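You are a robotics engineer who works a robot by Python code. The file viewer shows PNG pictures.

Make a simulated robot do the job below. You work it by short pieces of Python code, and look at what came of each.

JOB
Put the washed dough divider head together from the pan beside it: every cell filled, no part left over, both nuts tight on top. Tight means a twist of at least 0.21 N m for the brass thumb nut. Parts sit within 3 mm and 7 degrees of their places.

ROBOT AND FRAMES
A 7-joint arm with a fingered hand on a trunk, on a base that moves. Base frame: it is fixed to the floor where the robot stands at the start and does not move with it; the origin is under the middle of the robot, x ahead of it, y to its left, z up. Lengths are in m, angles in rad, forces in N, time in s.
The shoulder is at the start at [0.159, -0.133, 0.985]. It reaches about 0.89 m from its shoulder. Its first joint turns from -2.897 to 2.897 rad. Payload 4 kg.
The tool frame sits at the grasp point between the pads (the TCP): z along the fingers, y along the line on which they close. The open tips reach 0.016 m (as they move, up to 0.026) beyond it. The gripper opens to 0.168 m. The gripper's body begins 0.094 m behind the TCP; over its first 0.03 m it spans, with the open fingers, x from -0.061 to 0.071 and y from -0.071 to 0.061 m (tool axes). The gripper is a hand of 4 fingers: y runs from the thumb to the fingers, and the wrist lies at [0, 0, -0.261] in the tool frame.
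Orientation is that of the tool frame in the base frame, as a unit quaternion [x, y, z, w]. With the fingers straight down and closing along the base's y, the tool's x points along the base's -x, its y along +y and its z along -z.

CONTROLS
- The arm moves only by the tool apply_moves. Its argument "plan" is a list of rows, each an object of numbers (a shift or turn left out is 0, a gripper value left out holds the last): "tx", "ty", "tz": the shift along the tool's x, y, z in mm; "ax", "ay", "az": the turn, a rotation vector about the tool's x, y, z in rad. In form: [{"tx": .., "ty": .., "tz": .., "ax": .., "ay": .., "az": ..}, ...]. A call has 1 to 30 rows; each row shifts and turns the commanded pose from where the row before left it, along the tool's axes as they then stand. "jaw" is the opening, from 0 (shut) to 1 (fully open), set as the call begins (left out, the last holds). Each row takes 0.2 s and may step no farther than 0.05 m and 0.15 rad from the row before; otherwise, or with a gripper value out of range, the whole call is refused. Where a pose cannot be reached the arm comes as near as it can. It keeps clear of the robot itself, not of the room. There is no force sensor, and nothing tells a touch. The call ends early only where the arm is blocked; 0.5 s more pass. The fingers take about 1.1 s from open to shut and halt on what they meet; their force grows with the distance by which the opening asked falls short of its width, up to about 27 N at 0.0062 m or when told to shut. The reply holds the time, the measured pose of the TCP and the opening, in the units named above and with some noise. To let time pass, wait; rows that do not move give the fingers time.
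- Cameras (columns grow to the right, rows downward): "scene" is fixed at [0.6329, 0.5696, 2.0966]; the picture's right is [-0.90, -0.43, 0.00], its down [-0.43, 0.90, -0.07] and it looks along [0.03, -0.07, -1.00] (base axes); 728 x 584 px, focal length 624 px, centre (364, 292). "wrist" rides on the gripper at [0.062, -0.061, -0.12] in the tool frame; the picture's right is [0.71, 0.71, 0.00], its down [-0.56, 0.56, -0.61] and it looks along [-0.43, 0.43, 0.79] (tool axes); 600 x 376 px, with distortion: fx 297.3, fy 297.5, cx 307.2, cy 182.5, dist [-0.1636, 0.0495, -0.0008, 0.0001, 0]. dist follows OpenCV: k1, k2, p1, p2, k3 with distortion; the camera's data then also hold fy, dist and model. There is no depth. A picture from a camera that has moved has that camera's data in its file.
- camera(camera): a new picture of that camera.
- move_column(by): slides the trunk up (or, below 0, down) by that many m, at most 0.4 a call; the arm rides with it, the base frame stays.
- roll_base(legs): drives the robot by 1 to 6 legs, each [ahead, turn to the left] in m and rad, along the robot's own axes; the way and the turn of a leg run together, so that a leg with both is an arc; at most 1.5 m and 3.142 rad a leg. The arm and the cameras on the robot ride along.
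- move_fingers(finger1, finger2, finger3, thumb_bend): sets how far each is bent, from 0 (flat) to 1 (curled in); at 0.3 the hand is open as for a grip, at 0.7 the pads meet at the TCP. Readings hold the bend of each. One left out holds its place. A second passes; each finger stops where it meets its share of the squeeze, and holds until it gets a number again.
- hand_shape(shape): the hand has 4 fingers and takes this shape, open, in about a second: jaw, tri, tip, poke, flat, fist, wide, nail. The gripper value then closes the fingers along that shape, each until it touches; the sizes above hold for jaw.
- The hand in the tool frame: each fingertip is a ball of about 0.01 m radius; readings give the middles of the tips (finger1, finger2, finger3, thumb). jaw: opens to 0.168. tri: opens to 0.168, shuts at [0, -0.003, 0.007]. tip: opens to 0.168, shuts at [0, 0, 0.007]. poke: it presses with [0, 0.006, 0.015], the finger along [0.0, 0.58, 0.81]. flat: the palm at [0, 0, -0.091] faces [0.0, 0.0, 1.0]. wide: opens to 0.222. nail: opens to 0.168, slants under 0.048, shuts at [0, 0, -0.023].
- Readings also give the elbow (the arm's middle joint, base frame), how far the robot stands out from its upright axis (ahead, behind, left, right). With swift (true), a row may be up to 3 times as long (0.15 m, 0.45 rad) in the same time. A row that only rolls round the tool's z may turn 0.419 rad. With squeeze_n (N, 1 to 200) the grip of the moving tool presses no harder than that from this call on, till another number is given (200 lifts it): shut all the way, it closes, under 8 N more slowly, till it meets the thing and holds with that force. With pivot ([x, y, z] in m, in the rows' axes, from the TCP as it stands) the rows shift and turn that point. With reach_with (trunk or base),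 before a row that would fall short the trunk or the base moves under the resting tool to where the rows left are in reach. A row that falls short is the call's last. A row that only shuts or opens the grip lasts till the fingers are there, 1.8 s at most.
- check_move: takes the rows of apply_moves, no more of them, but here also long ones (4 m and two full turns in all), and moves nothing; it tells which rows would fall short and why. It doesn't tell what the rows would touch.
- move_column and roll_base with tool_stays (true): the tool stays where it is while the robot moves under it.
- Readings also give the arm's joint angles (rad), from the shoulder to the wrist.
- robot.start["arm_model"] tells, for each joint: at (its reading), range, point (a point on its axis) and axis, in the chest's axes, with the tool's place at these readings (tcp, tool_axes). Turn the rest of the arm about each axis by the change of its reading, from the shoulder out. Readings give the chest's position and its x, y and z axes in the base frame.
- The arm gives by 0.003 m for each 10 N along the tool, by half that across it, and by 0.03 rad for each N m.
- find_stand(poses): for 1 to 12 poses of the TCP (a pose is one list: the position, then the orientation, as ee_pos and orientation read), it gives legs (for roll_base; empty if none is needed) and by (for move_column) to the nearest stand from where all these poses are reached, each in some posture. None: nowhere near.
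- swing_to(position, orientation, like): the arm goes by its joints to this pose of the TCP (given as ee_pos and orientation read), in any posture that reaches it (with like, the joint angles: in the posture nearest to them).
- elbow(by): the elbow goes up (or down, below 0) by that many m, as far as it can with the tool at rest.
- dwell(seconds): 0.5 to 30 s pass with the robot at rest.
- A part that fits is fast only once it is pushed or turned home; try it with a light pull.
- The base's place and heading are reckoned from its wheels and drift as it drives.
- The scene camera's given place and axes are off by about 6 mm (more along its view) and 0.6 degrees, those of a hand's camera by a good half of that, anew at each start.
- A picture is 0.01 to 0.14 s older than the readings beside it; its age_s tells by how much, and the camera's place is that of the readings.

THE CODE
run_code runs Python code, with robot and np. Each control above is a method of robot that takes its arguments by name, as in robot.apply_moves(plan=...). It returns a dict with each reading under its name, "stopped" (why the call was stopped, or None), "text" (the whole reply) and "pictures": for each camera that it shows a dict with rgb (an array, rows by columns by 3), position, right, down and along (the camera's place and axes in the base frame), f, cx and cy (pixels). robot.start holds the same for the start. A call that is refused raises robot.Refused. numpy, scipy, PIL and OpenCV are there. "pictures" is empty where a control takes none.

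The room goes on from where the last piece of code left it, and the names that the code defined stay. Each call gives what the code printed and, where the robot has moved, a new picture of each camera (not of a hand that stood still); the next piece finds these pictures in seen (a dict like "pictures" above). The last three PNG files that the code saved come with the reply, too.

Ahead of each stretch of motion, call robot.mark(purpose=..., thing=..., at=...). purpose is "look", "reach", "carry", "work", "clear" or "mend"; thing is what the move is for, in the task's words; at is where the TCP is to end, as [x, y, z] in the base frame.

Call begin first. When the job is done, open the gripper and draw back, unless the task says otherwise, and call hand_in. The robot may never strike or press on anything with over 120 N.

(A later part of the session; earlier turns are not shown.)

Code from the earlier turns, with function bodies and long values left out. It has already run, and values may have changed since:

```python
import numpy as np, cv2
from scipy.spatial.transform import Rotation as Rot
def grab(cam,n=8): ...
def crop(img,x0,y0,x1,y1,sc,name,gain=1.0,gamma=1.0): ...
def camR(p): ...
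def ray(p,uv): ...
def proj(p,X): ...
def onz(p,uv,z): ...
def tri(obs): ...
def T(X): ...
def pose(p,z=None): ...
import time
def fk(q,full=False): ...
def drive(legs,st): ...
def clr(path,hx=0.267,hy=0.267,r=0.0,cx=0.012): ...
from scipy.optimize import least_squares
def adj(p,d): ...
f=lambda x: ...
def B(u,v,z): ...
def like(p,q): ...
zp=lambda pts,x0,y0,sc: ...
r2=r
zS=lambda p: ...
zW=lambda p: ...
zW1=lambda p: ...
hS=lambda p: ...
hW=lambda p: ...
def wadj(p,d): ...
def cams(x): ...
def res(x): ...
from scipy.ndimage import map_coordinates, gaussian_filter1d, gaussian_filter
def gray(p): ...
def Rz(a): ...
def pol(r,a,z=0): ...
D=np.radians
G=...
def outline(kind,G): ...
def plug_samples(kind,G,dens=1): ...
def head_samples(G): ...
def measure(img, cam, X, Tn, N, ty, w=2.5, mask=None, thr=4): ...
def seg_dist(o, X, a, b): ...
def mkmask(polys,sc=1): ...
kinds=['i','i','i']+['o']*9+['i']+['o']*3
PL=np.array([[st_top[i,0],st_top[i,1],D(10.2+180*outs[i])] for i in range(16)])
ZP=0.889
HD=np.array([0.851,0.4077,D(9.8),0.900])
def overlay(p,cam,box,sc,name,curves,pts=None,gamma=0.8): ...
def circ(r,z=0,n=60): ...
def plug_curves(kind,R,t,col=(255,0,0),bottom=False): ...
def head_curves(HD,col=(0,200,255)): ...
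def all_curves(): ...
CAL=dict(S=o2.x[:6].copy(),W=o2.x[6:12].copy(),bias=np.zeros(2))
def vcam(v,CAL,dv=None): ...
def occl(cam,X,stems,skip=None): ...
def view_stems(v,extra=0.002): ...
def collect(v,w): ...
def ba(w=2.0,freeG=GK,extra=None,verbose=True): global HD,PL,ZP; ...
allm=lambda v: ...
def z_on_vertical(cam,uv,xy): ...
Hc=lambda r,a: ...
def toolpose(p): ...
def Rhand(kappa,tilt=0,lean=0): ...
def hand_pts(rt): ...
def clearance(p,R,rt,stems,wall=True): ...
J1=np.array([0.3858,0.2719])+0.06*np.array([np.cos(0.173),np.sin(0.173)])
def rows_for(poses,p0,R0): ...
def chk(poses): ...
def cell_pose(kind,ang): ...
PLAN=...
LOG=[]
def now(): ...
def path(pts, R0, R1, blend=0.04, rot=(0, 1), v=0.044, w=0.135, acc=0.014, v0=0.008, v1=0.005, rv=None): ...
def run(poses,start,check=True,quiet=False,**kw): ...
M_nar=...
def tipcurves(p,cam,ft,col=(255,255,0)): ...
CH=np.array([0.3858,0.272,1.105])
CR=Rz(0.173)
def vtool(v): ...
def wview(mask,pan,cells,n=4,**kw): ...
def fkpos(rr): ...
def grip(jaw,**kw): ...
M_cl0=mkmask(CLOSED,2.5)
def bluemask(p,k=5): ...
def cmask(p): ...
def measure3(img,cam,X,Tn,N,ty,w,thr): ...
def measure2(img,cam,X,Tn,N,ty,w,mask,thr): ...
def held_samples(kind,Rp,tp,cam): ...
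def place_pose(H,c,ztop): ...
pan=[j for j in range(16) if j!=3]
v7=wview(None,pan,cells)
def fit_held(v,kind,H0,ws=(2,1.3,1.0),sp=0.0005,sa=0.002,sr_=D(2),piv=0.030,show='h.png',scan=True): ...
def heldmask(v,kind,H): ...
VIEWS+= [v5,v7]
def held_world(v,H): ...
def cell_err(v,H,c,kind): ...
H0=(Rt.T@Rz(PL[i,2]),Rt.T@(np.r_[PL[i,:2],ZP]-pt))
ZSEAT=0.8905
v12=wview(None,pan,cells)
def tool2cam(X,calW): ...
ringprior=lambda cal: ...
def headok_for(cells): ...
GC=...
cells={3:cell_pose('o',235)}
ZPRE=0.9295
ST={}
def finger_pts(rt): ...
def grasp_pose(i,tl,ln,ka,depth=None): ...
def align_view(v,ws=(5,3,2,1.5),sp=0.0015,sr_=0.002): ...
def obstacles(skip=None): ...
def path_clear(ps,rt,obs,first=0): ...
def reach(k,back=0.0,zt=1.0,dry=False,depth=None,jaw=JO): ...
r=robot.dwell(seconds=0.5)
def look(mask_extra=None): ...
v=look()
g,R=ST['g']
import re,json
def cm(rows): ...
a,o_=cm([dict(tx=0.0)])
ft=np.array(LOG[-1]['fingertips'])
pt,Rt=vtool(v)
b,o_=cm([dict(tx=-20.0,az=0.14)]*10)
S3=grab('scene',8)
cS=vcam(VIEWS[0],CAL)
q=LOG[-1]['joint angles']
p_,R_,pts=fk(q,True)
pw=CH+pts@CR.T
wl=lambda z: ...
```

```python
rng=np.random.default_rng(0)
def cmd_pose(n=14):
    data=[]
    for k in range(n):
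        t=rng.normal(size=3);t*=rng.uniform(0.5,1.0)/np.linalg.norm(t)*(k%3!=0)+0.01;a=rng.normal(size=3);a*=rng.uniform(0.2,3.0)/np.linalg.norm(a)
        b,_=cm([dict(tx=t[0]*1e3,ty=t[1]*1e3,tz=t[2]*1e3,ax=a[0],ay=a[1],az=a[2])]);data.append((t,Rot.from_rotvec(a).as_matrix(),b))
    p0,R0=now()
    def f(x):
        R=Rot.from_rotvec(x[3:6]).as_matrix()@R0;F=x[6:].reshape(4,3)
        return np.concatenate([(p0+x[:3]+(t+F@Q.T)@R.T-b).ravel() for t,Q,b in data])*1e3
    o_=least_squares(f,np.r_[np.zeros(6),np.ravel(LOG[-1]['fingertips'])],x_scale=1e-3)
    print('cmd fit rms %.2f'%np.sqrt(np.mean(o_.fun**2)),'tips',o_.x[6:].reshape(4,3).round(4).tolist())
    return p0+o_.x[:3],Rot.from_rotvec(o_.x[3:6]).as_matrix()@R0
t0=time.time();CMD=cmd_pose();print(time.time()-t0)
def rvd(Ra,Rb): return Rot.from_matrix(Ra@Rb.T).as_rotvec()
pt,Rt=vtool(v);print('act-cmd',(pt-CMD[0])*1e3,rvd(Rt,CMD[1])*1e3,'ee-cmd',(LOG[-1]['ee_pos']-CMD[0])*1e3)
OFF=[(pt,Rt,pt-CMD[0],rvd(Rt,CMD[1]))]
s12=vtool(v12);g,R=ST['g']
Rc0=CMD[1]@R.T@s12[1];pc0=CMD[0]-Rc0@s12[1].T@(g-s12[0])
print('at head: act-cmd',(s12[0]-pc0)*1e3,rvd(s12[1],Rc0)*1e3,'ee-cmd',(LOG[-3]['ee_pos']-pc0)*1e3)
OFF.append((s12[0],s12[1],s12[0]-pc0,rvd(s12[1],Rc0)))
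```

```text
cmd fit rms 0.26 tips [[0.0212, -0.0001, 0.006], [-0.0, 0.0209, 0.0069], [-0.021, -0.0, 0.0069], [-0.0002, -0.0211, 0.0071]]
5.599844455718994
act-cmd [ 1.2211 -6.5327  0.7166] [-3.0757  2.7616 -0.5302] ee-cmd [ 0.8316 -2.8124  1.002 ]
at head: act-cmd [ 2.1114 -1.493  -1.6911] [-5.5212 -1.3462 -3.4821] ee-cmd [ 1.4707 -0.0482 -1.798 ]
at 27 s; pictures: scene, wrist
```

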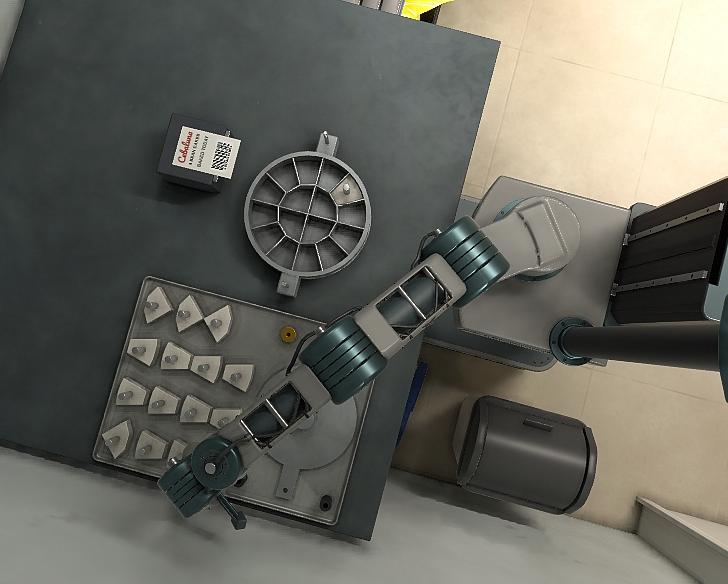

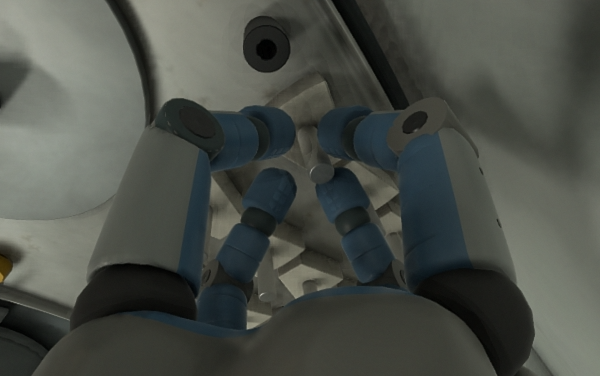

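```python
def offset_at(p,R):
    w=np.array([np.exp(-np.linalg.norm(p-q_)/0.08-np.linalg.norm(rvd(R,Q))/3) for q_,Q,_,_ in OFF]);w/=w.sum()
    return w@np.array([o_[2] for o_ in OFF]),w@np.array([o_[3] for o_ in OFF])
def go(ps,st,local=False,check=True,**kw):
    # ps: wanted true poses; st: true pose now. The commanded path carries the known offsets.
    global CMD
    o0,a0=st[0]-CMD[0],rvd(st[1],CMD[1]);o1,a1=(o0,a0) if local else offset_at(*ps[-1])
    n=len(ps);cs=[]
    for j,(p,R) in enumerate(ps):
        u=np.clip(((j+1)/n-0.2)/0.45,0,1);cs.append((p-(o0+(o1-o0)*u),Rot.from_rotvec(-(a0+(a1-a0)*u)).as_matrix()@R))
    rows=rows_for(cs,*CMD);assert n<=30,n
    if check:
        t=robot.check_move(plan=rows)['text']
        if not t.startswith('every row is in reach'): raise RuntimeError(t)
    r_=robot.apply_moves(plan=rows,**kw);LOG.append(r_);CMD=cs[-1]
    ex={k:r_[k] for k in r_ if k not in r2 and not k.startswith('joints allow')}
    print('rows',n,'t',r_['time'],'stopped',r_['stopped'],'ee-cmd',((r_['ee_pos']-CMD[0])*1e3).round(1),'w',r_['gripper_width'],'q',r_['joint angles'],'chest z',r_['chest position'][2],ex or '')
    if r_['stopped'] or ex: CMD=cmd_pose()
    return r_
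def note_off(v):
    pt,Rt=vtool(v);OFF.append((pt,Rt,pt-CMD[0],rvd(Rt,CMD[1])));print('act-cmd',((pt-CMD[0])*1e3).round(1),(rvd(Rt,CMD[1])*1e3).round(1))
def centre():
    st=vtool(ST['v']);g,R=ST['g'];go(path([st[0],np.r_[g[:2],0.35*g[2]+0.65*st[0][2]],g],st[1],R,blend=0.002,v=0.005),st,local=True)
    v=look();pt,Rt=vtool(v);print('off target mm',((pt-g)*1e3).round(1));note_off(v)
centre();crop(ST['v']['p']['rgb'],200,40,420,240,4,'w.png',gamma=0.7)
```

```text
rows 2 t 27.8 stopped None ee-cmd [ 0.4 -0.6 -0.4] w 0.023 q [-0.668, -0.274, 1.028, 0.796, -0.017, 1.143, 0.777] chest z 1.1046 
view: n 35 mad 0.12 dv mm [-0.7 -2.4  0.1] mrad [-1.1  0.5  0.1] sd [0.42 0.43 0.52]
off target mm [-0.9  2.7 -1.5]
act-cmd [ 0.3 -3.8 -0.8] [-3.7  6.6  4.1]
at 28 s; pictures: scene, wrist, w.png
```

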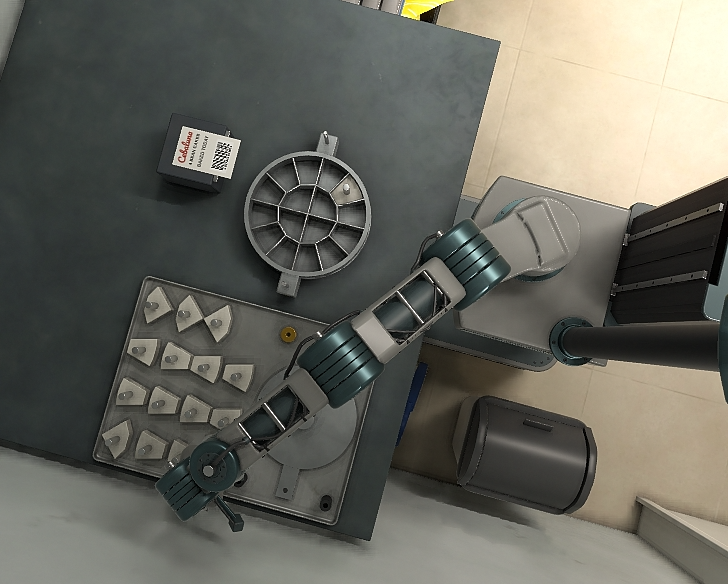

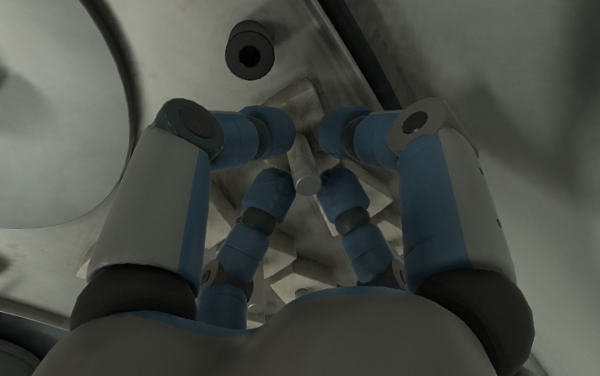

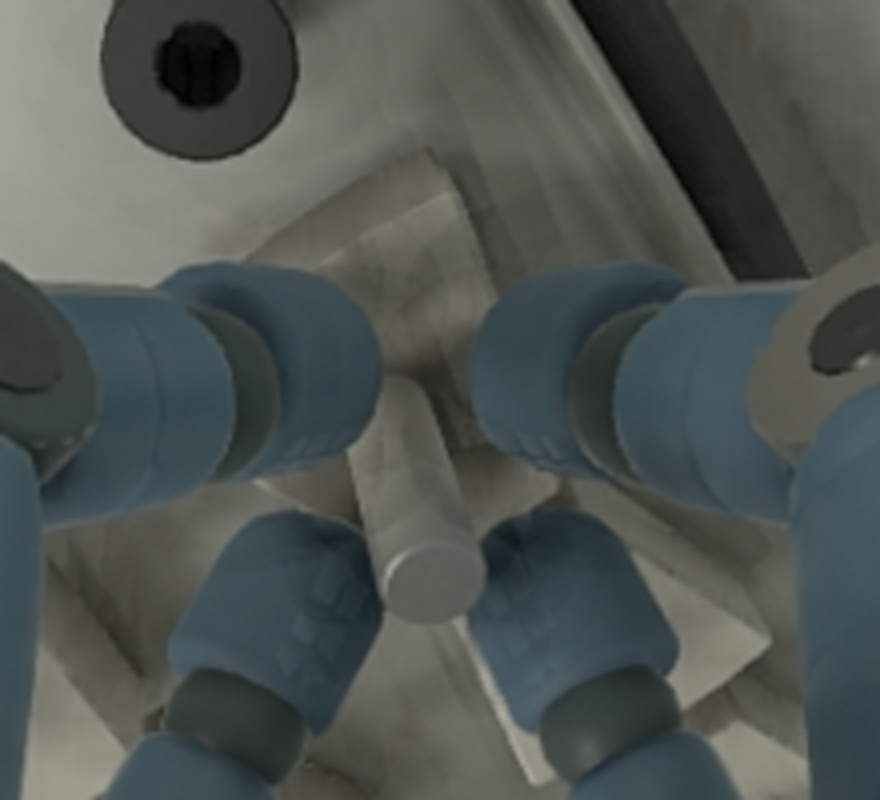

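```python
def close(k,sq=15):
    i=PLAN[k][0];grip(0.0,squeeze_n=sq)
    v=wview(None,[j for j in pan if j!=i],cells);v['mask']=cmask(v['p'])
    pt,Rt=vtool(ST['v']);v['mask']|=heldmask(v,kinds[i],(Rt.T@Rz(PL[i,2]),Rt.T@(np.r_[PL[i,:2],ZP]-pt)))
    v['dv']=ST['v']['dv'].copy();align_view(v);pt,Rt=vtool(v)
    H0=(Rt.T@Rz(PL[i,2]),Rt.T@(np.r_[PL[i,:2],ZP]-pt))
    H=fit_held(v,kinds[i],H0,ws=(3,2,1.3,1.0),sp=0.001,sa=0.0007,scan=False,piv=0.026)
    ST.update(v=v,H0=H0,H=H)
close(1)
```

```text
t 28.9 w 0.0053 tips [[0.0122, -0.0001, 0.0073], [-0.0002, 0.0135, 0.0071], [-0.0151, -0.0001, 0.0087], [0.0004, -0.0129, 0.008]] bend [0.68, 0.68, 0.67, 0.69] None
view: n 47 mad 0.14 dv mm [-0.5 -1.9  0.3] mrad [-0.1 -0.5 -1.2] sd [0.39 0.41 0.44]
held: score 26/60 n [14, 0, 4, 12] res [0.01, None, 0.01, 0.09] mad 0.10 dx mm [-0.51 -1.29  0.2 ] deg [ 0.71 -0.81  0.16] sd [0.39 0.2  0.58] [0.53 0.74 0.78]
at 29 s; pictures: scene, wrist, h.png
```

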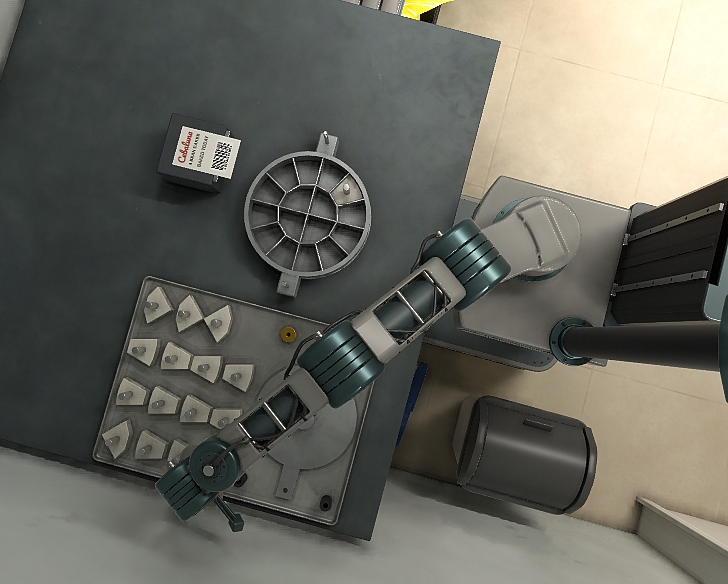

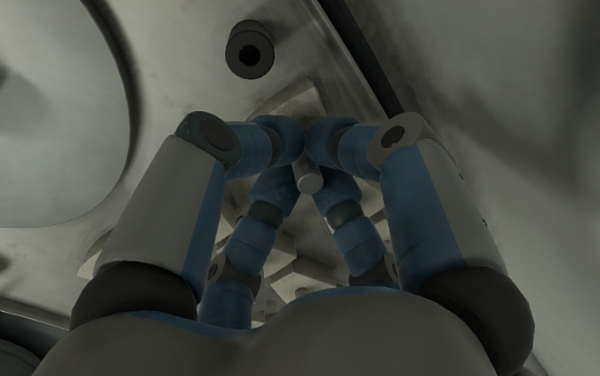

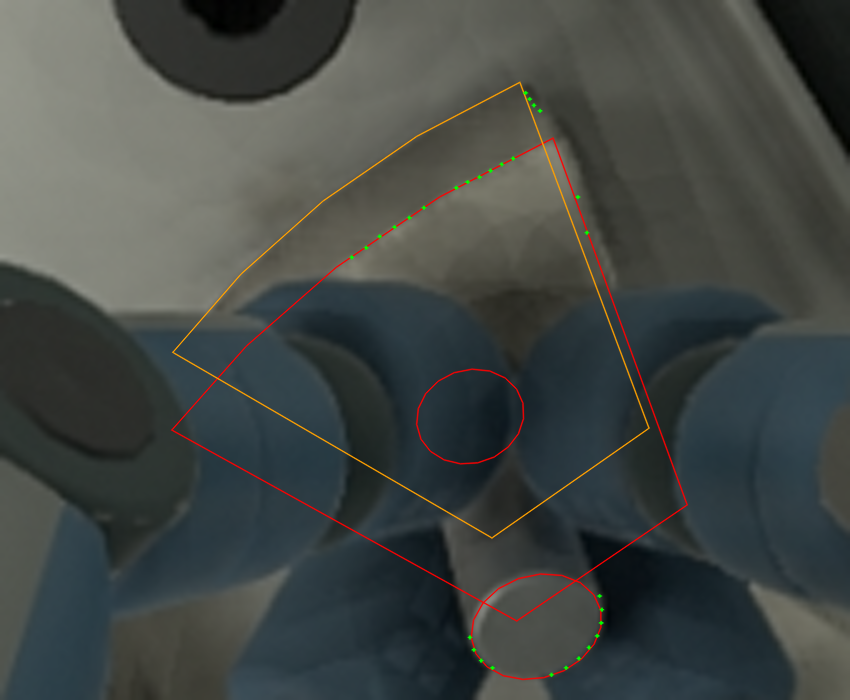

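```python
def held_clear(ps,H,kind,obs):
    V=outline(kind,G);Vd=np.vstack([V+(np.roll(V,-1,0)-V)*t for t in np.linspace(0,1,6)[:-1]]);Vd=np.r_[Vd,Vd*0.6,Vd*0.25]-[0,0,G['th']];m=9
    for (p0,R0),(p1,R1) in zip(ps[:-1],ps[1:]):
        for t in (0.33,0.66,1):
            X=p0+(p1-p0)*t+(Vd@H[0].T+H[1])@R1.T
            for x,y,zt,r_ in obs:
                dh=np.hypot(X[:,0]-x,X[:,1]-y)-r_;dz=X[:,2]-zt;m=min(m,np.where(dz>0,np.hypot(np.maximum(dh,0),dz),dh).min())
    return round(m,4)
def carry(k,back=0.0,lift=0.112,dry=False,z1=0.05):
    global pan
    i,ca=PLAN[k][:2];kind=kinds[i];c=cell_pose(kind,ca);H=ST['H'];st=vtool(ST['v'])
    p1,R1=place_pose(H,c,ZPRE);b=(J1-st[0][:2]);b=np.r_[b/np.linalg.norm(b)*back,0];zt=st[0][2]+lift
    pts=[st[0]]+([st[0]+[0,0,z1]] if back else [])+[np.r_[st[0][:2],zt]+b,np.r_[p1[:2],zt],p1]
    ps=path(pts,st[1],R1,blend=([0.02] if back else [])+[0.04,0.03],rot=(0.2,0.8),v0=0.004,v1=0.003,acc=0.011)
    print('clear hand',path_clear(ps,0.0135,obstacles(i)),'plug',held_clear(ps,H,kind,obstacles(i)),'rows',len(ps))
    if dry: print(robot.check_move(plan=rows_for(ps,*st))['text']);return
    robot.mark(purpose='carry',thing='inner plug' if kind=='i' else 'outer plug',at=place_pose(H,c,ZSEAT)[0].round(4).tolist())
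    go(ps,st);pan=[j for j in pan if j!=i];ST['c']=c;inspect_held(k)
def inspect_held(k,ws=(3,2,1.3,1.0),**kw):
    i=PLAN[k][0];kind=kinds[i];c=ST['c']
    v=wview(None,pan,cells);H=fit_held(v,kind,ST['H'],ws=ws,piv=0.026,**kw);v['mask']=cmask(v['p'])|heldmask(v,kind,H);align_view(v)
    ST.update(v=v,Hprev=ST['H'],H=H);cell_err(v,H,c,kind);note_off(v)
    overlay(v['p'],vcam(v,CAL),(60,0,540,300),2.6,'w.png',head_curves(HD),allm(v) if v['ob'] else None)
carry(1,back=0.03,dry=True)
carry(1,back=0.03)
```

```text
clear hand [0.0243 0.0186 0.9054] plug 0.0166 rows 19
every row is in reach
fingertips at the last pose, as now bent (base frame): [[0.824, 0.499, 0.954], [0.821, 0.48, 0.955], [0.801, 0.483, 0.95], [0.806, 0.503, 0.95]]
clear hand [0.0243 0.0186 0.9054] plug 0.0166 rows 19
rows 19 t 33.2 stopped None ee-cmd [-1.6  1.3  2. ] w 0.0051 q [-0.178, -0.497, -0.202, 2.443, 0.223, 0.787, 1.635] chest z 1.1044 
held: score 24/71 n [11, 9, 3, 13] res [-0.08, 0.22, 0.02, 0.0] mad 0.21 dx mm [ 0.2  -0.15 -4.06] deg [-1.08  0.45 -1.26] sd [0.37 0.18 0.59] [0.47 0.51 0.58]
code16:54: RuntimeWarning: invalid value encountered in cast
  if mask is not None: ok&=mask[np.clip(u[:,1].astype(int),0,H_-1),np.clip(u[:,0].astype(int),0,W_-1)]==0
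view: n 68 mad 0.16 dv mm [ 1.9 -2.6  0.5] mrad [-2.4 -0.3 -0.2] sd [0.32 0.23 0.35]
bottom off (out,side) mm [ 1.48 -0.06] top z 0.9276 turn deg [-0.91  0.17 -0.8 ]
act-cmd [ 0.7 -0.9  0.7] [-2.2  4.   5. ]
at 33 s; pictures: scene, wrist, h.png, w.png
```

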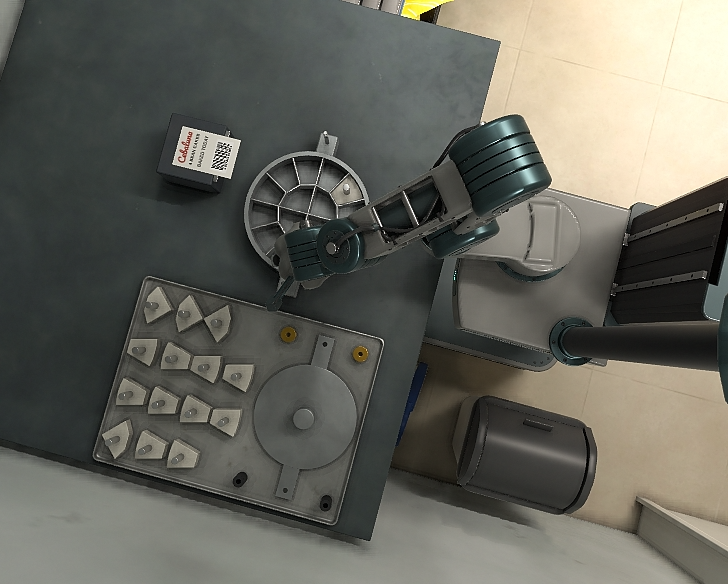

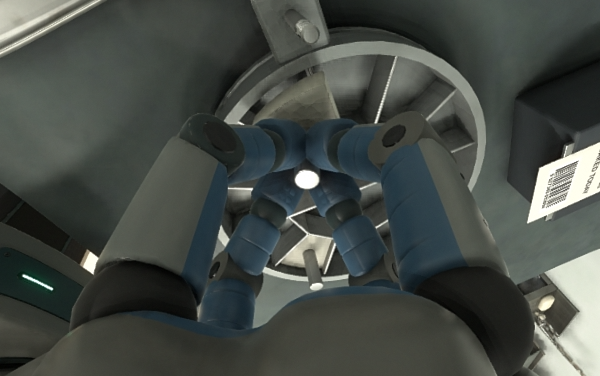

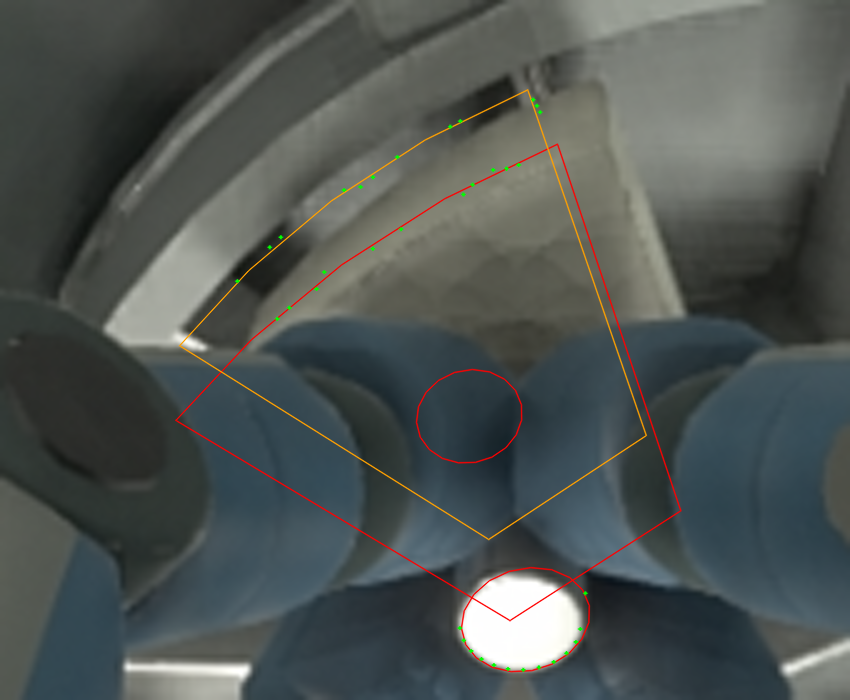

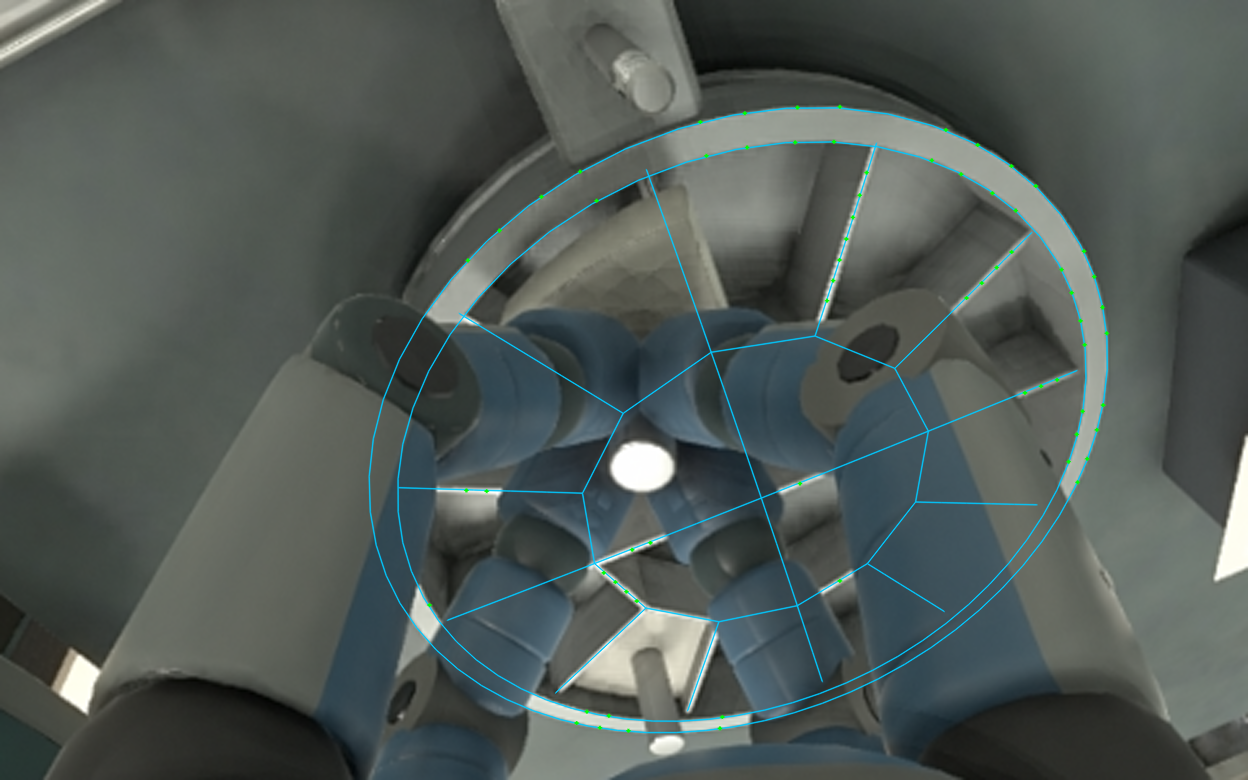

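```python
v=ST['v'];a=np.asarray(v['p']['rgb'],np.float32)
ch=((a[...,0]+a[...,1])/2-a[...,2])/(a.mean(2)+10)
crop(np.dstack([np.clip(ch*900,0,255)]*3),220,50,400,210,6,'c.png')
Hp=ST['Hprev'];zt=Hp[0].T@np.array([0,0,-1.]);ax=np.cross([0,0,1.],zt);full=ax/np.linalg.norm(ax)*np.arccos(zt[2]);print('to line up',np.degrees(full))
H=fit_held(v,'o',Hp,ws=(4,3,2,1.3,1.0),piv=0.026,sp=0.001,sa=0.004,sr_=D(10),scan=[np.r_[0,0,dz,full*f_+[0,0,D(y_)]] for dz in (0,-0.003) for f_ in (0.7,1.0,1.2) for y_ in (-5,0,5)])
print('stem axis in tool',H[0][:,2],'grip point',H[1]+H[0]@[0,0,0.028])
```

```text
to line up [-8.9298  6.4484  0.    ]
held: score 29/78 n [6, 29, 0, 12] res [-0.1, 0.0, None, -0.08] mad 0.33 dx mm [-0.6  -1.72 -3.9 ] deg [-10.8    5.73   4.28] sd [0.74 0.28 1.05] [0.6  0.61 0.75]
stem axis in tool [-0.0389  0.013  -0.9992] grip point [0.0001 0.0001 0.0068]
at 33 s; pictures: c.png, h.png
```

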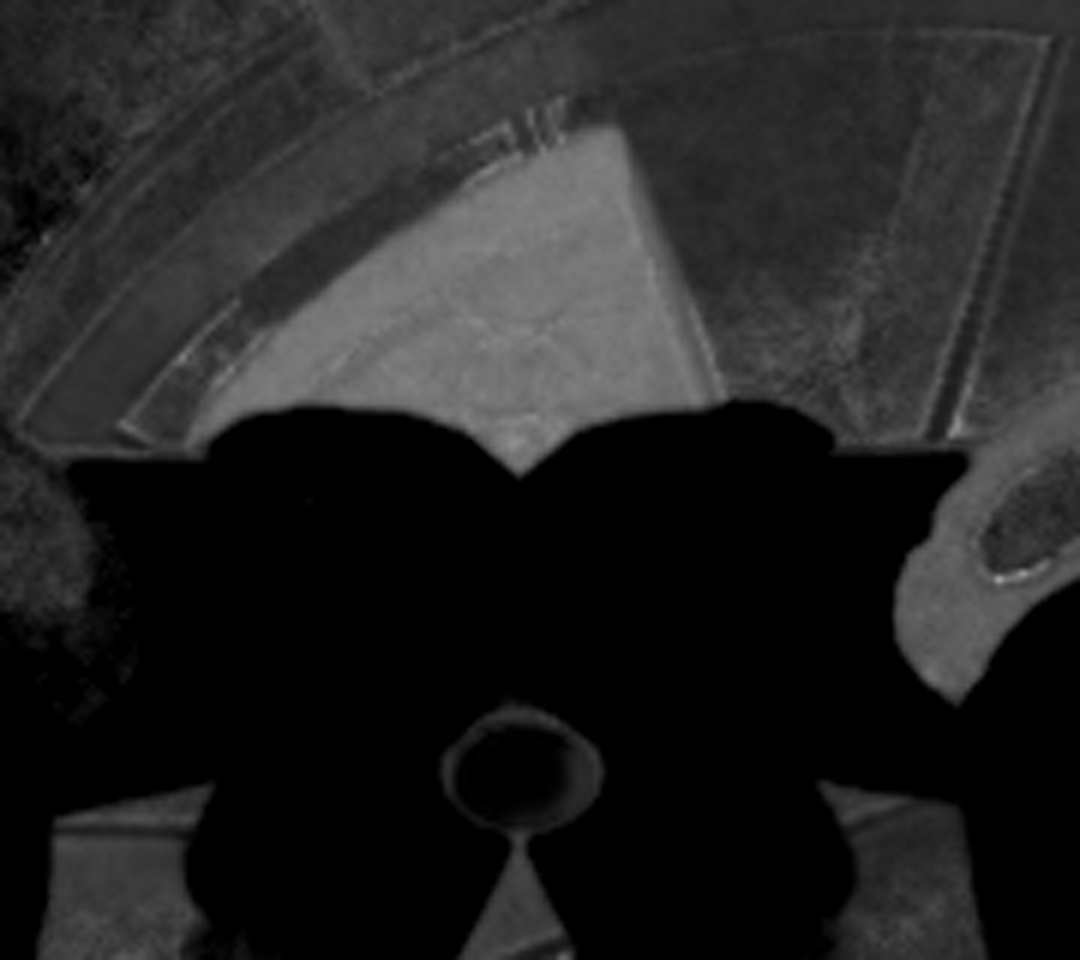

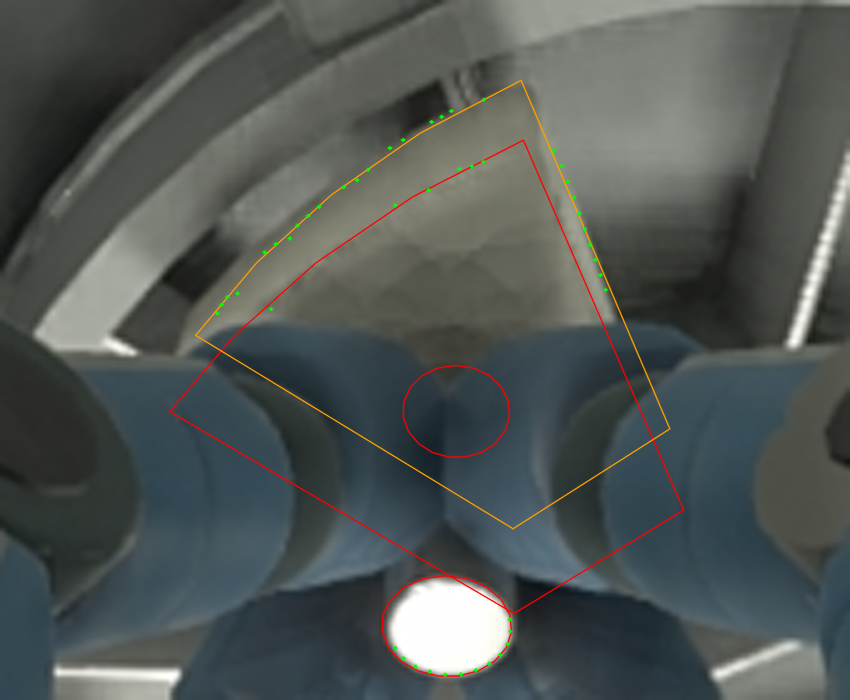

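```python
def chroma(p):
    a=np.asarray(p['rgb'],np.float32);return gaussian_filter(((a[...,0]+a[...,1])/2-a[...,2]-0.05*a.mean(2))*4,0.5)
def held_samples(kind,Rp,tp,cam):
    # groups: 0 top edge towards the camera (grey), 1 bottom edge, 2 upright, 4 top edge as outline (all by colour), 3 stem top
    P,Tn,N=plug_samples(kind,G,2);o_=(cam['position']-tp)@Rp
    front=((o_-P)*(-N)).sum(1)/np.linalg.norm(o_-P,axis=1);L=[]
    k=front>0.06;L.append((P[k],Tn[k],N[k],np.full(k.sum(),2),np.zeros(k.sum())))
    k=front>0.0;L.append((P[k]-[0,0,G['tv']],Tn[k],N[k],np.ones(k.sum()),np.ones(k.sum())))
    k=front<=0.0;L.append((P[k],Tn[k],N[k],np.ones(k.sum()),np.full(k.sum(),4)))
    V=outline(kind,G);E=np.roll(V,-1,0)-V;No=-np.cross([0,0,1],E);fr=((o_-V)*No).sum(1)>0
    for j in range(len(V)):
        if fr[j]!=fr[j-1]:
            z=np.linspace(0.2,0.8,6)*G['tv'];Pz=V[j]-z[:,None]*[0,0,1];nn=np.cross([0,0,1],o_-V[j]);nn*=np.sign(-nn@V[j])/np.linalg.norm(nn)
            L.append((Pz,np.tile([0,0,1.],(6,1)),np.tile(nn,(6,1)),np.ones(6),np.full(6,2)))
    a0=np.arctan2(o_[1],o_[0]);aa=a0+D(np.linspace(85,275,16))
    L.append((pol(G['sr'],aa,G['sl']-0.0003),pol(1+0*aa,aa+D(90)),-pol(1+0*aa,aa),np.ones(16),np.full(16,3)))
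    P,Tn,N,ty,grp=[np.concatenate(x) for x in zip(*L)]
    hid=(seg_dist(o_,P,np.zeros(3),np.array([0,0,G['sl']]))<G['sr']+0.0015)&(grp!=3)
    return P[~hid],Tn[~hid],N[~hid],ty[~hid],grp[~hid].astype(int)
def fit_held(v,kind,H0,ws=(3,2,1.3,1.0),sp=0.0005,sa=0.002,sr_=D(1.5),sy=D(4),piv=0.028,show='h.png',scan=True,use0=True):
    cam=vcam(v,CAL,np.zeros(6));pt,Rt=toolpose(v['p']);img=v.setdefault('g',gray(v['p']));cimg=chroma(v['p']);bm=bluemask(v['p'],6)|M_cl0
    a=np.asarray(v['p']['rgb'],np.float32);simg=a[...,0]*1.5-a[...,2]*0.5
    c=H0[1]+H0[0]@[0,0,piv];sg6=np.r_[sp,sp,sa,sr_,sr_,sy]
    def H(x): Q=H0[0]@Rot.from_rotvec(x[3:6]).as_matrix()@H0[0].T; return Q@H0[0],c+Q@(H0[1]+H0[0]@[0,0,x[2]]-c)+H0[0]@[x[0],x[1],0]
    def Wd(x): Rh,th_=H(x); return Rt@Rh,pt+Rt@th_
    def solve(x,ws):
        for w in ws:
            Rp,tp=Wd(x);P,Tn,N,ty,grp=held_samples(kind,Rp,tp,cam);X=P@Rp.T+tp
            u=np.clip(proj(cam,X).astype(int),0,[599,375])
            vis=((bm[u[:,1],u[:,0]]==0)&(grp!=3)&((grp!=0)|use0))|(grp==3);P,Tn,N,ty,grp,X=[z[vis] for z in (P,Tn,N,ty,grp,X)]
            m=np.zeros((len(P),2));n=m.copy();ok=np.zeros(len(P),bool)
            for im_,k,thr in ((img,grp==0,2.5),(simg,grp==3,3),(cimg,(grp!=0)&(grp!=3),3.5)):
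                if k.any(): m[k],n[k],ok[k]=measure3(im_,cam,X[k],Tn[k]@Rp.T,N[k]@Rp.T,ty[k],w,thr)
            sg=np.array([0.4,0.3,0.35,0.4,0.3])[grp][ok]*max(1,w/1.3);P,m,n,gk=P[ok],m[ok],n[ok],grp[ok]
            def f(x,raw=False):
                Rp,tp=Wd(x);e=((proj(cam,P@Rp.T+tp)-m)*n).sum(1)
                if raw: return e
                e=e/sg;return np.r_[np.sign(e)*np.sqrt(np.log1p(e*e))*0.7,x/sg6]
            o_=least_squares(f,x,x_scale=[1e-3]*3+[0.02]*3);x=o_.x
        e=f(x,True);score=np.exp(-0.5*(e/0.5)**2).sum()-0.5*((x/sg6)**2).sum()
        return score,x,e,gk,m,o_,int(vis.sum())
    starts=[np.zeros(6)]+([np.r_[0,0,dz,0,0,D(y_)] for dz in (0.002,0,-0.002) for y_ in (-4,0,4) if dz or y_] if scan is True else list(scan or []))
    score,x,e,gk,m,o_,nv=max([solve(x_,ws) for x_ in starts],key=lambda t:t[0])
    sd=np.sqrt(np.diag(np.linalg.inv(o_.jac.T@o_.jac)))
    print('held: score %.0f/%d'%(score,nv),'n',[int((gk==k).sum()) for k in range(5)],'res',[round(float(np.median(e[gk==k])),2) if (gk==k).any() else None for k in range(5)],'mad %.2f'%np.median(np.abs(e)),'dx mm',(x[:3]*1e3).round(2),'deg',np.degrees(x[3:]).round(2),'sd',(sd[:3]*1e3).round(2),np.degrees(sd[3:]).round(2))
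    v['hq']=(score,nv,x)
    if show:
        Rp,tp=Wd(x);V=outline(kind,G);u=proj(cam,np.r_[V,V-[0,0,0.02],[[0,0,0.04]]]@Rp.T+tp);cx_,cy_=(u.min(0)+u.max(0))/2
        x0=int(np.clip(cx_-85,0,430));y0=int(np.clip(cy_-70,0,236))
        overlay(v['p'],cam,(x0,y0,x0+170,y0+140),5,show,plug_curves(kind,Rp,tp)+[((np.r_[V,V[:1]]-[0,0,G['tv']])@Rp.T+tp,(255,160,0))],m,gamma=0.7)
    return H(x)
def lined_up(H,slide=0.0035):
    # the pose the plug takes in the grip: stem along the tool's axis through the ring's centre
    zt=H[0][:,2];ax=np.cross(zt,[0,0,-1.]);R=Rot.from_rotvec(ax/max(np.linalg.norm(ax),1e-9)*np.arccos(np.clip(-zt[2],-1,1))).as_matrix()@H[0]
    h=(GC-H[1])@zt+slide
    return (R,np.array([GC[0],GC[1],GC[2]+h])),h
HL,h=lined_up(Hp);print(h)
H=fit_held(v,'o',HL,piv=h);print('axis',H[0][:,2],'grip',H[1]+H[0]@[0,0,h])
HL1,h1=lined_up(H0);Hx=fit_held(v7,'o',HL1,piv=h1,show='h1.png');print('first plug: axis',Hx[0][:,2],'grip',Hx[1]+Hx[0]@[0,0,h1])
```

```text
0.028060660790471984
held: score 51/79 n [18, 37, 0, 13, 0] res [-0.35, 0.06, None, -0.01, None] mad 0.29 dx mm [-0.29 -0.09  0.36] deg [-1.79 -1.78  1.58] sd [0.33 0.24 0.55] [0.3  0.31 0.28]
axis [-0.0357  0.0258 -0.999 ] grip [ 0.0006 -0.0005  0.0058]
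held: score 63/81 n [24, 22, 11, 13, 5] res [0.14, -0.08, 0.17, 0.04, 0.05] mad 0.14 dx mm [ 0.93 -1.18  1.88] deg [-0.3   0.19 -0.58] sd [0.26 0.12 0.42] [0.23 0.25 0.24]
first plug: axis [-0.0014 -0.006  -1.    ] grip [ 0.002  -0.0007  0.0043]
at 33 s; pictures: h.png, h1.png
```

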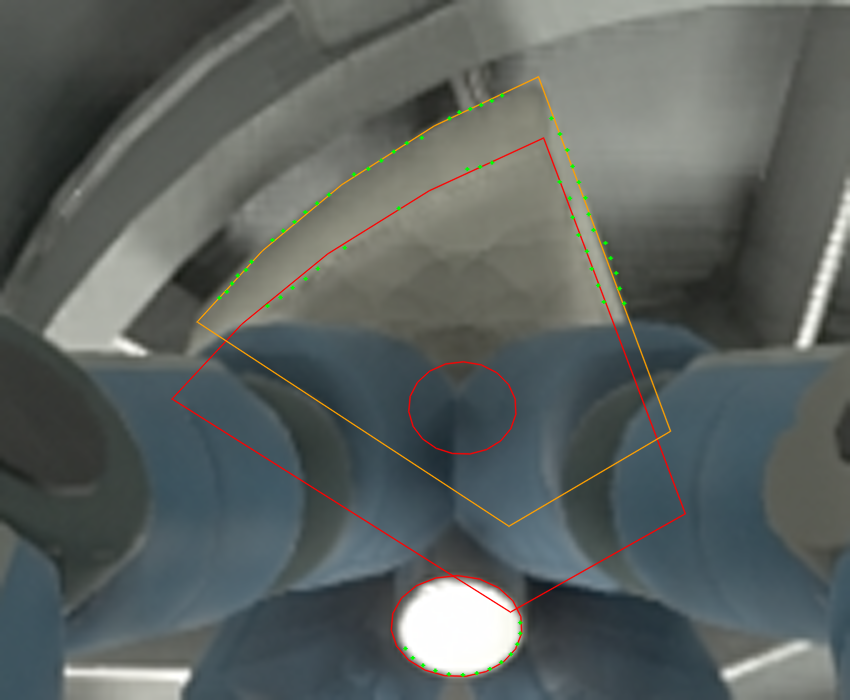

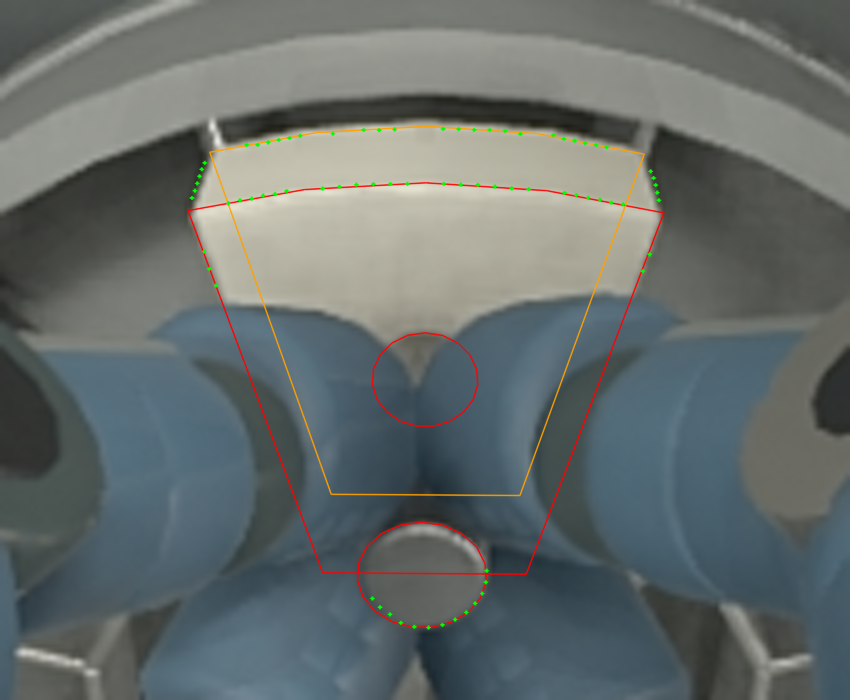

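```python
ST['H']=H;ST['h']=h;c=ST['c'];cell_err(v,H,c,'o')
def inspect_held(k,**kw):
    i=PLAN[k][0];kind=kinds[i];c=ST['c']
    v=wview(None,pan,cells,n=6);H=fit_held(v,kind,ST['H'],piv=ST['h'],**kw);v['mask']=cmask(v['p'])|heldmask(v,kind,H);align_view(v)
    print('axis',H[0][:,2].round(3),'grip',(H[1]+H[0]@[0,0,ST['h']]).round(4))
    ST.update(v=v,Hprev=ST['H'],H=H);e=cell_err(v,H,c,kind);note_off(v)
    overlay(v['p'],vcam(v,CAL),(60,0,540,300),2.2,'w.png',head_curves(HD),allm(v) if v['ob'] else None);return e
st=vtool(v);p1,R1=place_pose(H,c,0.9285)
go(path([st[0],p1],st[1],R1,v=0.004,w=0.07),st,local=True)
inspect_held(1)
```

```text
bottom off (out,side) mm [-1.75 -9.52] top z 0.9292 turn deg [-10.48   4.47   2.25]
rows 3 t 34.3 stopped None ee-cmd [-0.9  0.5  1.4] w 0.0052 q [-0.113, -0.398, -0.054, 2.274, 0.038, 0.955, 1.649] chest z 1.1044 
held: score 53/79 n [25, 33, 0, 14, 0] res [-0.16, 0.06, None, -0.17, None] mad 0.27 dx mm [-0.58 -0.02 -0.36] deg [ 0.84 -0.13 -1.69] sd [0.3  0.25 0.52] [0.3  0.3  0.29]
view: n 96 mad 0.17 dv mm [ 1.6 -1.9 -1.7] mrad [-1.4  2.1  0.7] sd [0.25 0.21 0.28]
axis [-0.022  0.03  -0.999] grip [0.0005 0.0001 0.0062]
bottom off (out,side) mm [-1.4   0.52] top z 0.9271 turn deg [ 0.61 -0.19 -1.93]
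act-cmd [ 1.1 -1.9 -0.3] [0.4 0.8 0.7]
at 34 s; pictures: scene, wrist, h.png, w.png
```

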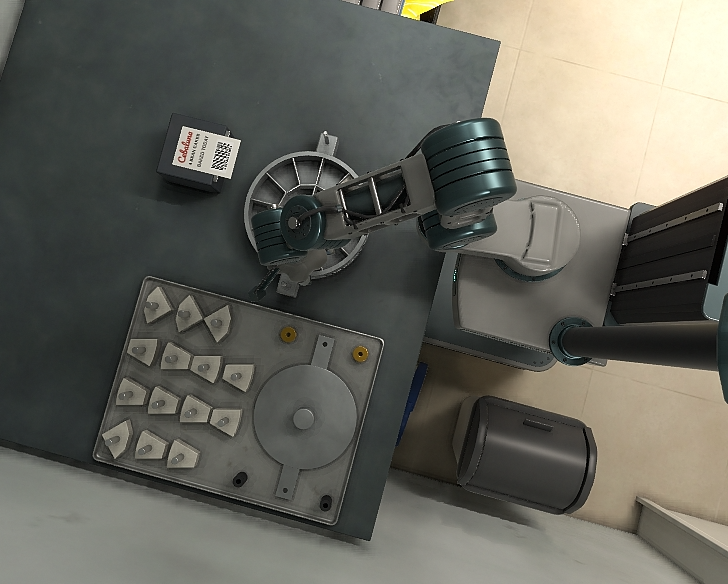

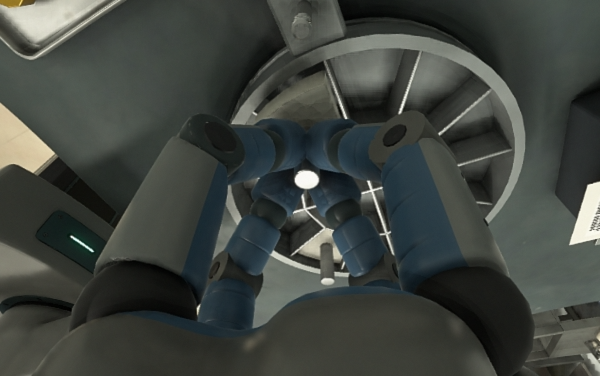

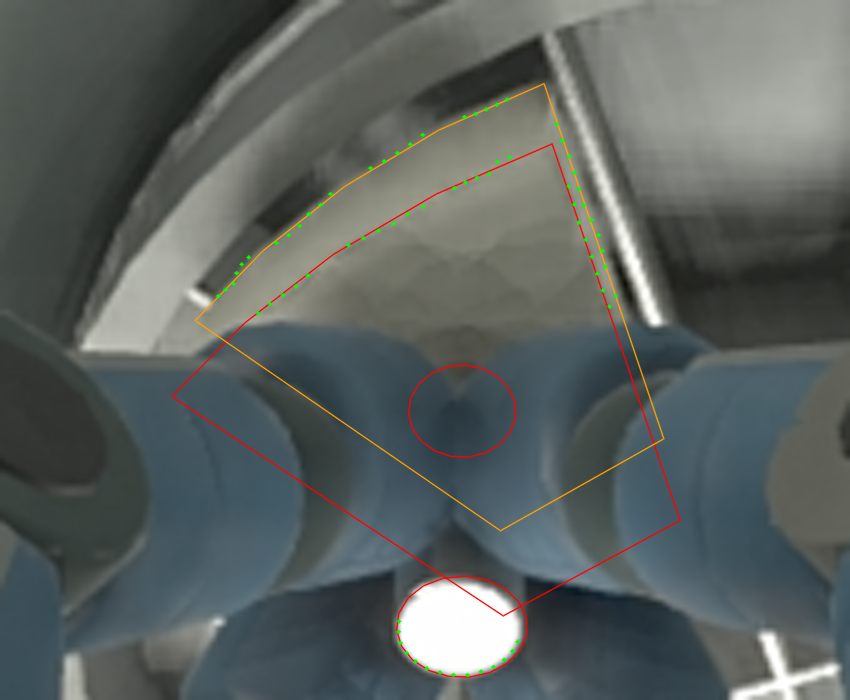

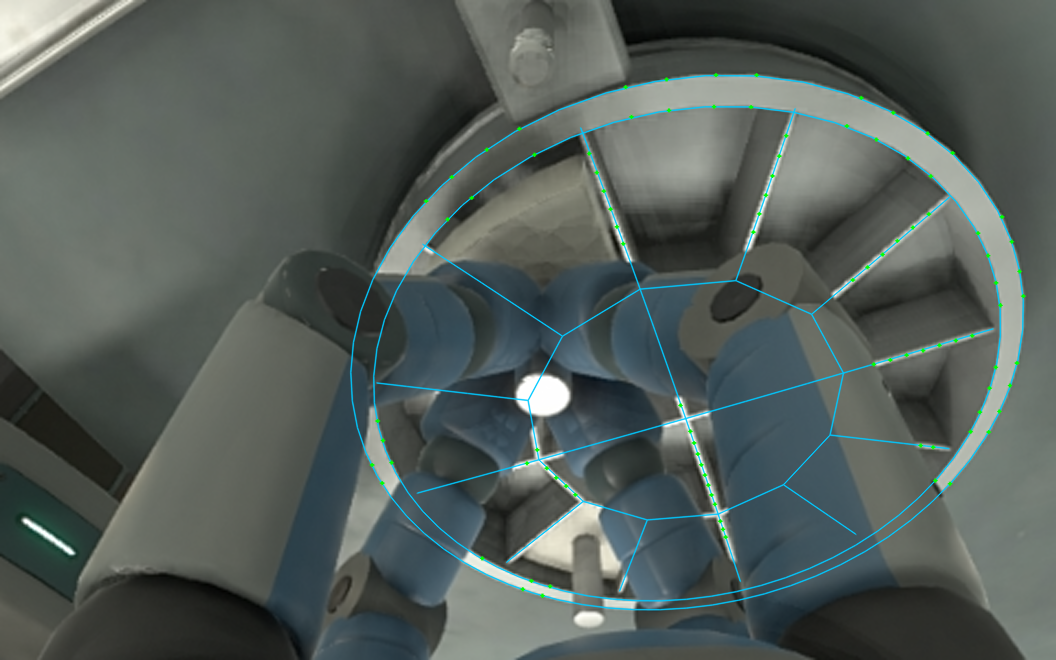

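```python
def stemtop(v,H):
    cam=vcam(v,CAL,np.zeros(6));pt,Rt=toolpose(v['p']);return proj(cam,pt+Rt@(H[1]+H[0]@[0,0,G['sl']]))[0]
def track_stem(va,vb,H):
    # shift of the stem's top between two pictures, px
    u=stemtop(va,H);out=[]
    for v in (va,vb):
        a=np.asarray(v['p']['rgb'],np.float32);cam=vcam(v,CAL,np.zeros(6));pt,Rt=toolpose(v['p']);Rp,tp=Rt@H[0],pt+Rt@H[1]
        s_=(a[...,0]-a[...,2])/(a.mean(2)+10);s_=np.clip((s_+0.25)/0.2,0,1)
        x0,y0=int(u[0])-22,int(u[1])-2;w=s_[y0:y0+26,x0:x0+44]
        from scipy.ndimage import label,binary_opening
        m=binary_opening(w>0.5,np.ones((5,5)));lab,_=label(m);m=lab==lab[3,22]
        ys,xs=np.nonzero(m);out.append((x0+xs[ys<8].mean(),y0+np.sort(m.sum(0))[-9:].mean()))
    d=np.subtract(out[1],out[0]);return d
def lower(k,ztop,show=True,v_=0.011):
    v=ST['v'];H=ST['H'];c=ST['c'];st=vtool(v);z0=held_world(v,H)[1][2]
    p2,R1=place_pose(H,c,ztop);pts=[st[0]]
    if z0>0.922: pts.append(place_pose(H,c,max(z0-0.002,0.924))[0]);rot=(0,0.12)
    else: p2[:2]=0.5*(p2[:2]+st[0][:2]);R1=st[1];rot=(0,1)
    go(path(pts+[p2],st[1],R1,blend=0.001,rot=rot,v=v_,acc=0.005,v0=0.001 if z0>0.922 else 0.004,v1=0.003),st,local=True)
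    vn=wview(None,pan,cells);vn['mask']=cmask(vn['p'])|(heldmask(vn,kinds[PLAN[k][0]],H) if ztop>0.9 else 0);align_view(vn);cell_err(vn,H,c,kinds[PLAN[k][0]])
    print('stem top moved px',track_stem(v,vn,H).round(1));ST['v']=vn;ST['vp']=v
    if show:
        Rp,tp=held_world(vn,H);u=stemtop(vn,H)
        overlay(vn['p'],vcam(vn,CAL),(205,45,415,215),4,'h.png',plug_curves(kinds[PLAN[k][0]],Rp,tp),gamma=0.7)
lower(1,0.9125)
```

```text
rows 3 t 35.4 stopped None ee-cmd [ 1.4  1.  -0.7] w 0.0053 q [-0.117, -0.407, -0.024, 2.304, 0.047, 0.888, 1.623] chest z 1.1044 
view: n 77 mad 0.19 dv mm [ 0.7 -1.  -0.7] mrad [-0.6 -0.7  0.8] sd [0.28 0.22 0.3 ]
bottom off (out,side) mm [-0.33 -0.36] top z 0.9121 turn deg [ 0.06  0.1  -0.11]
stem top moved px [ 1.1 -1.1]
at 35 s; pictures: scene, wrist, h.png
```

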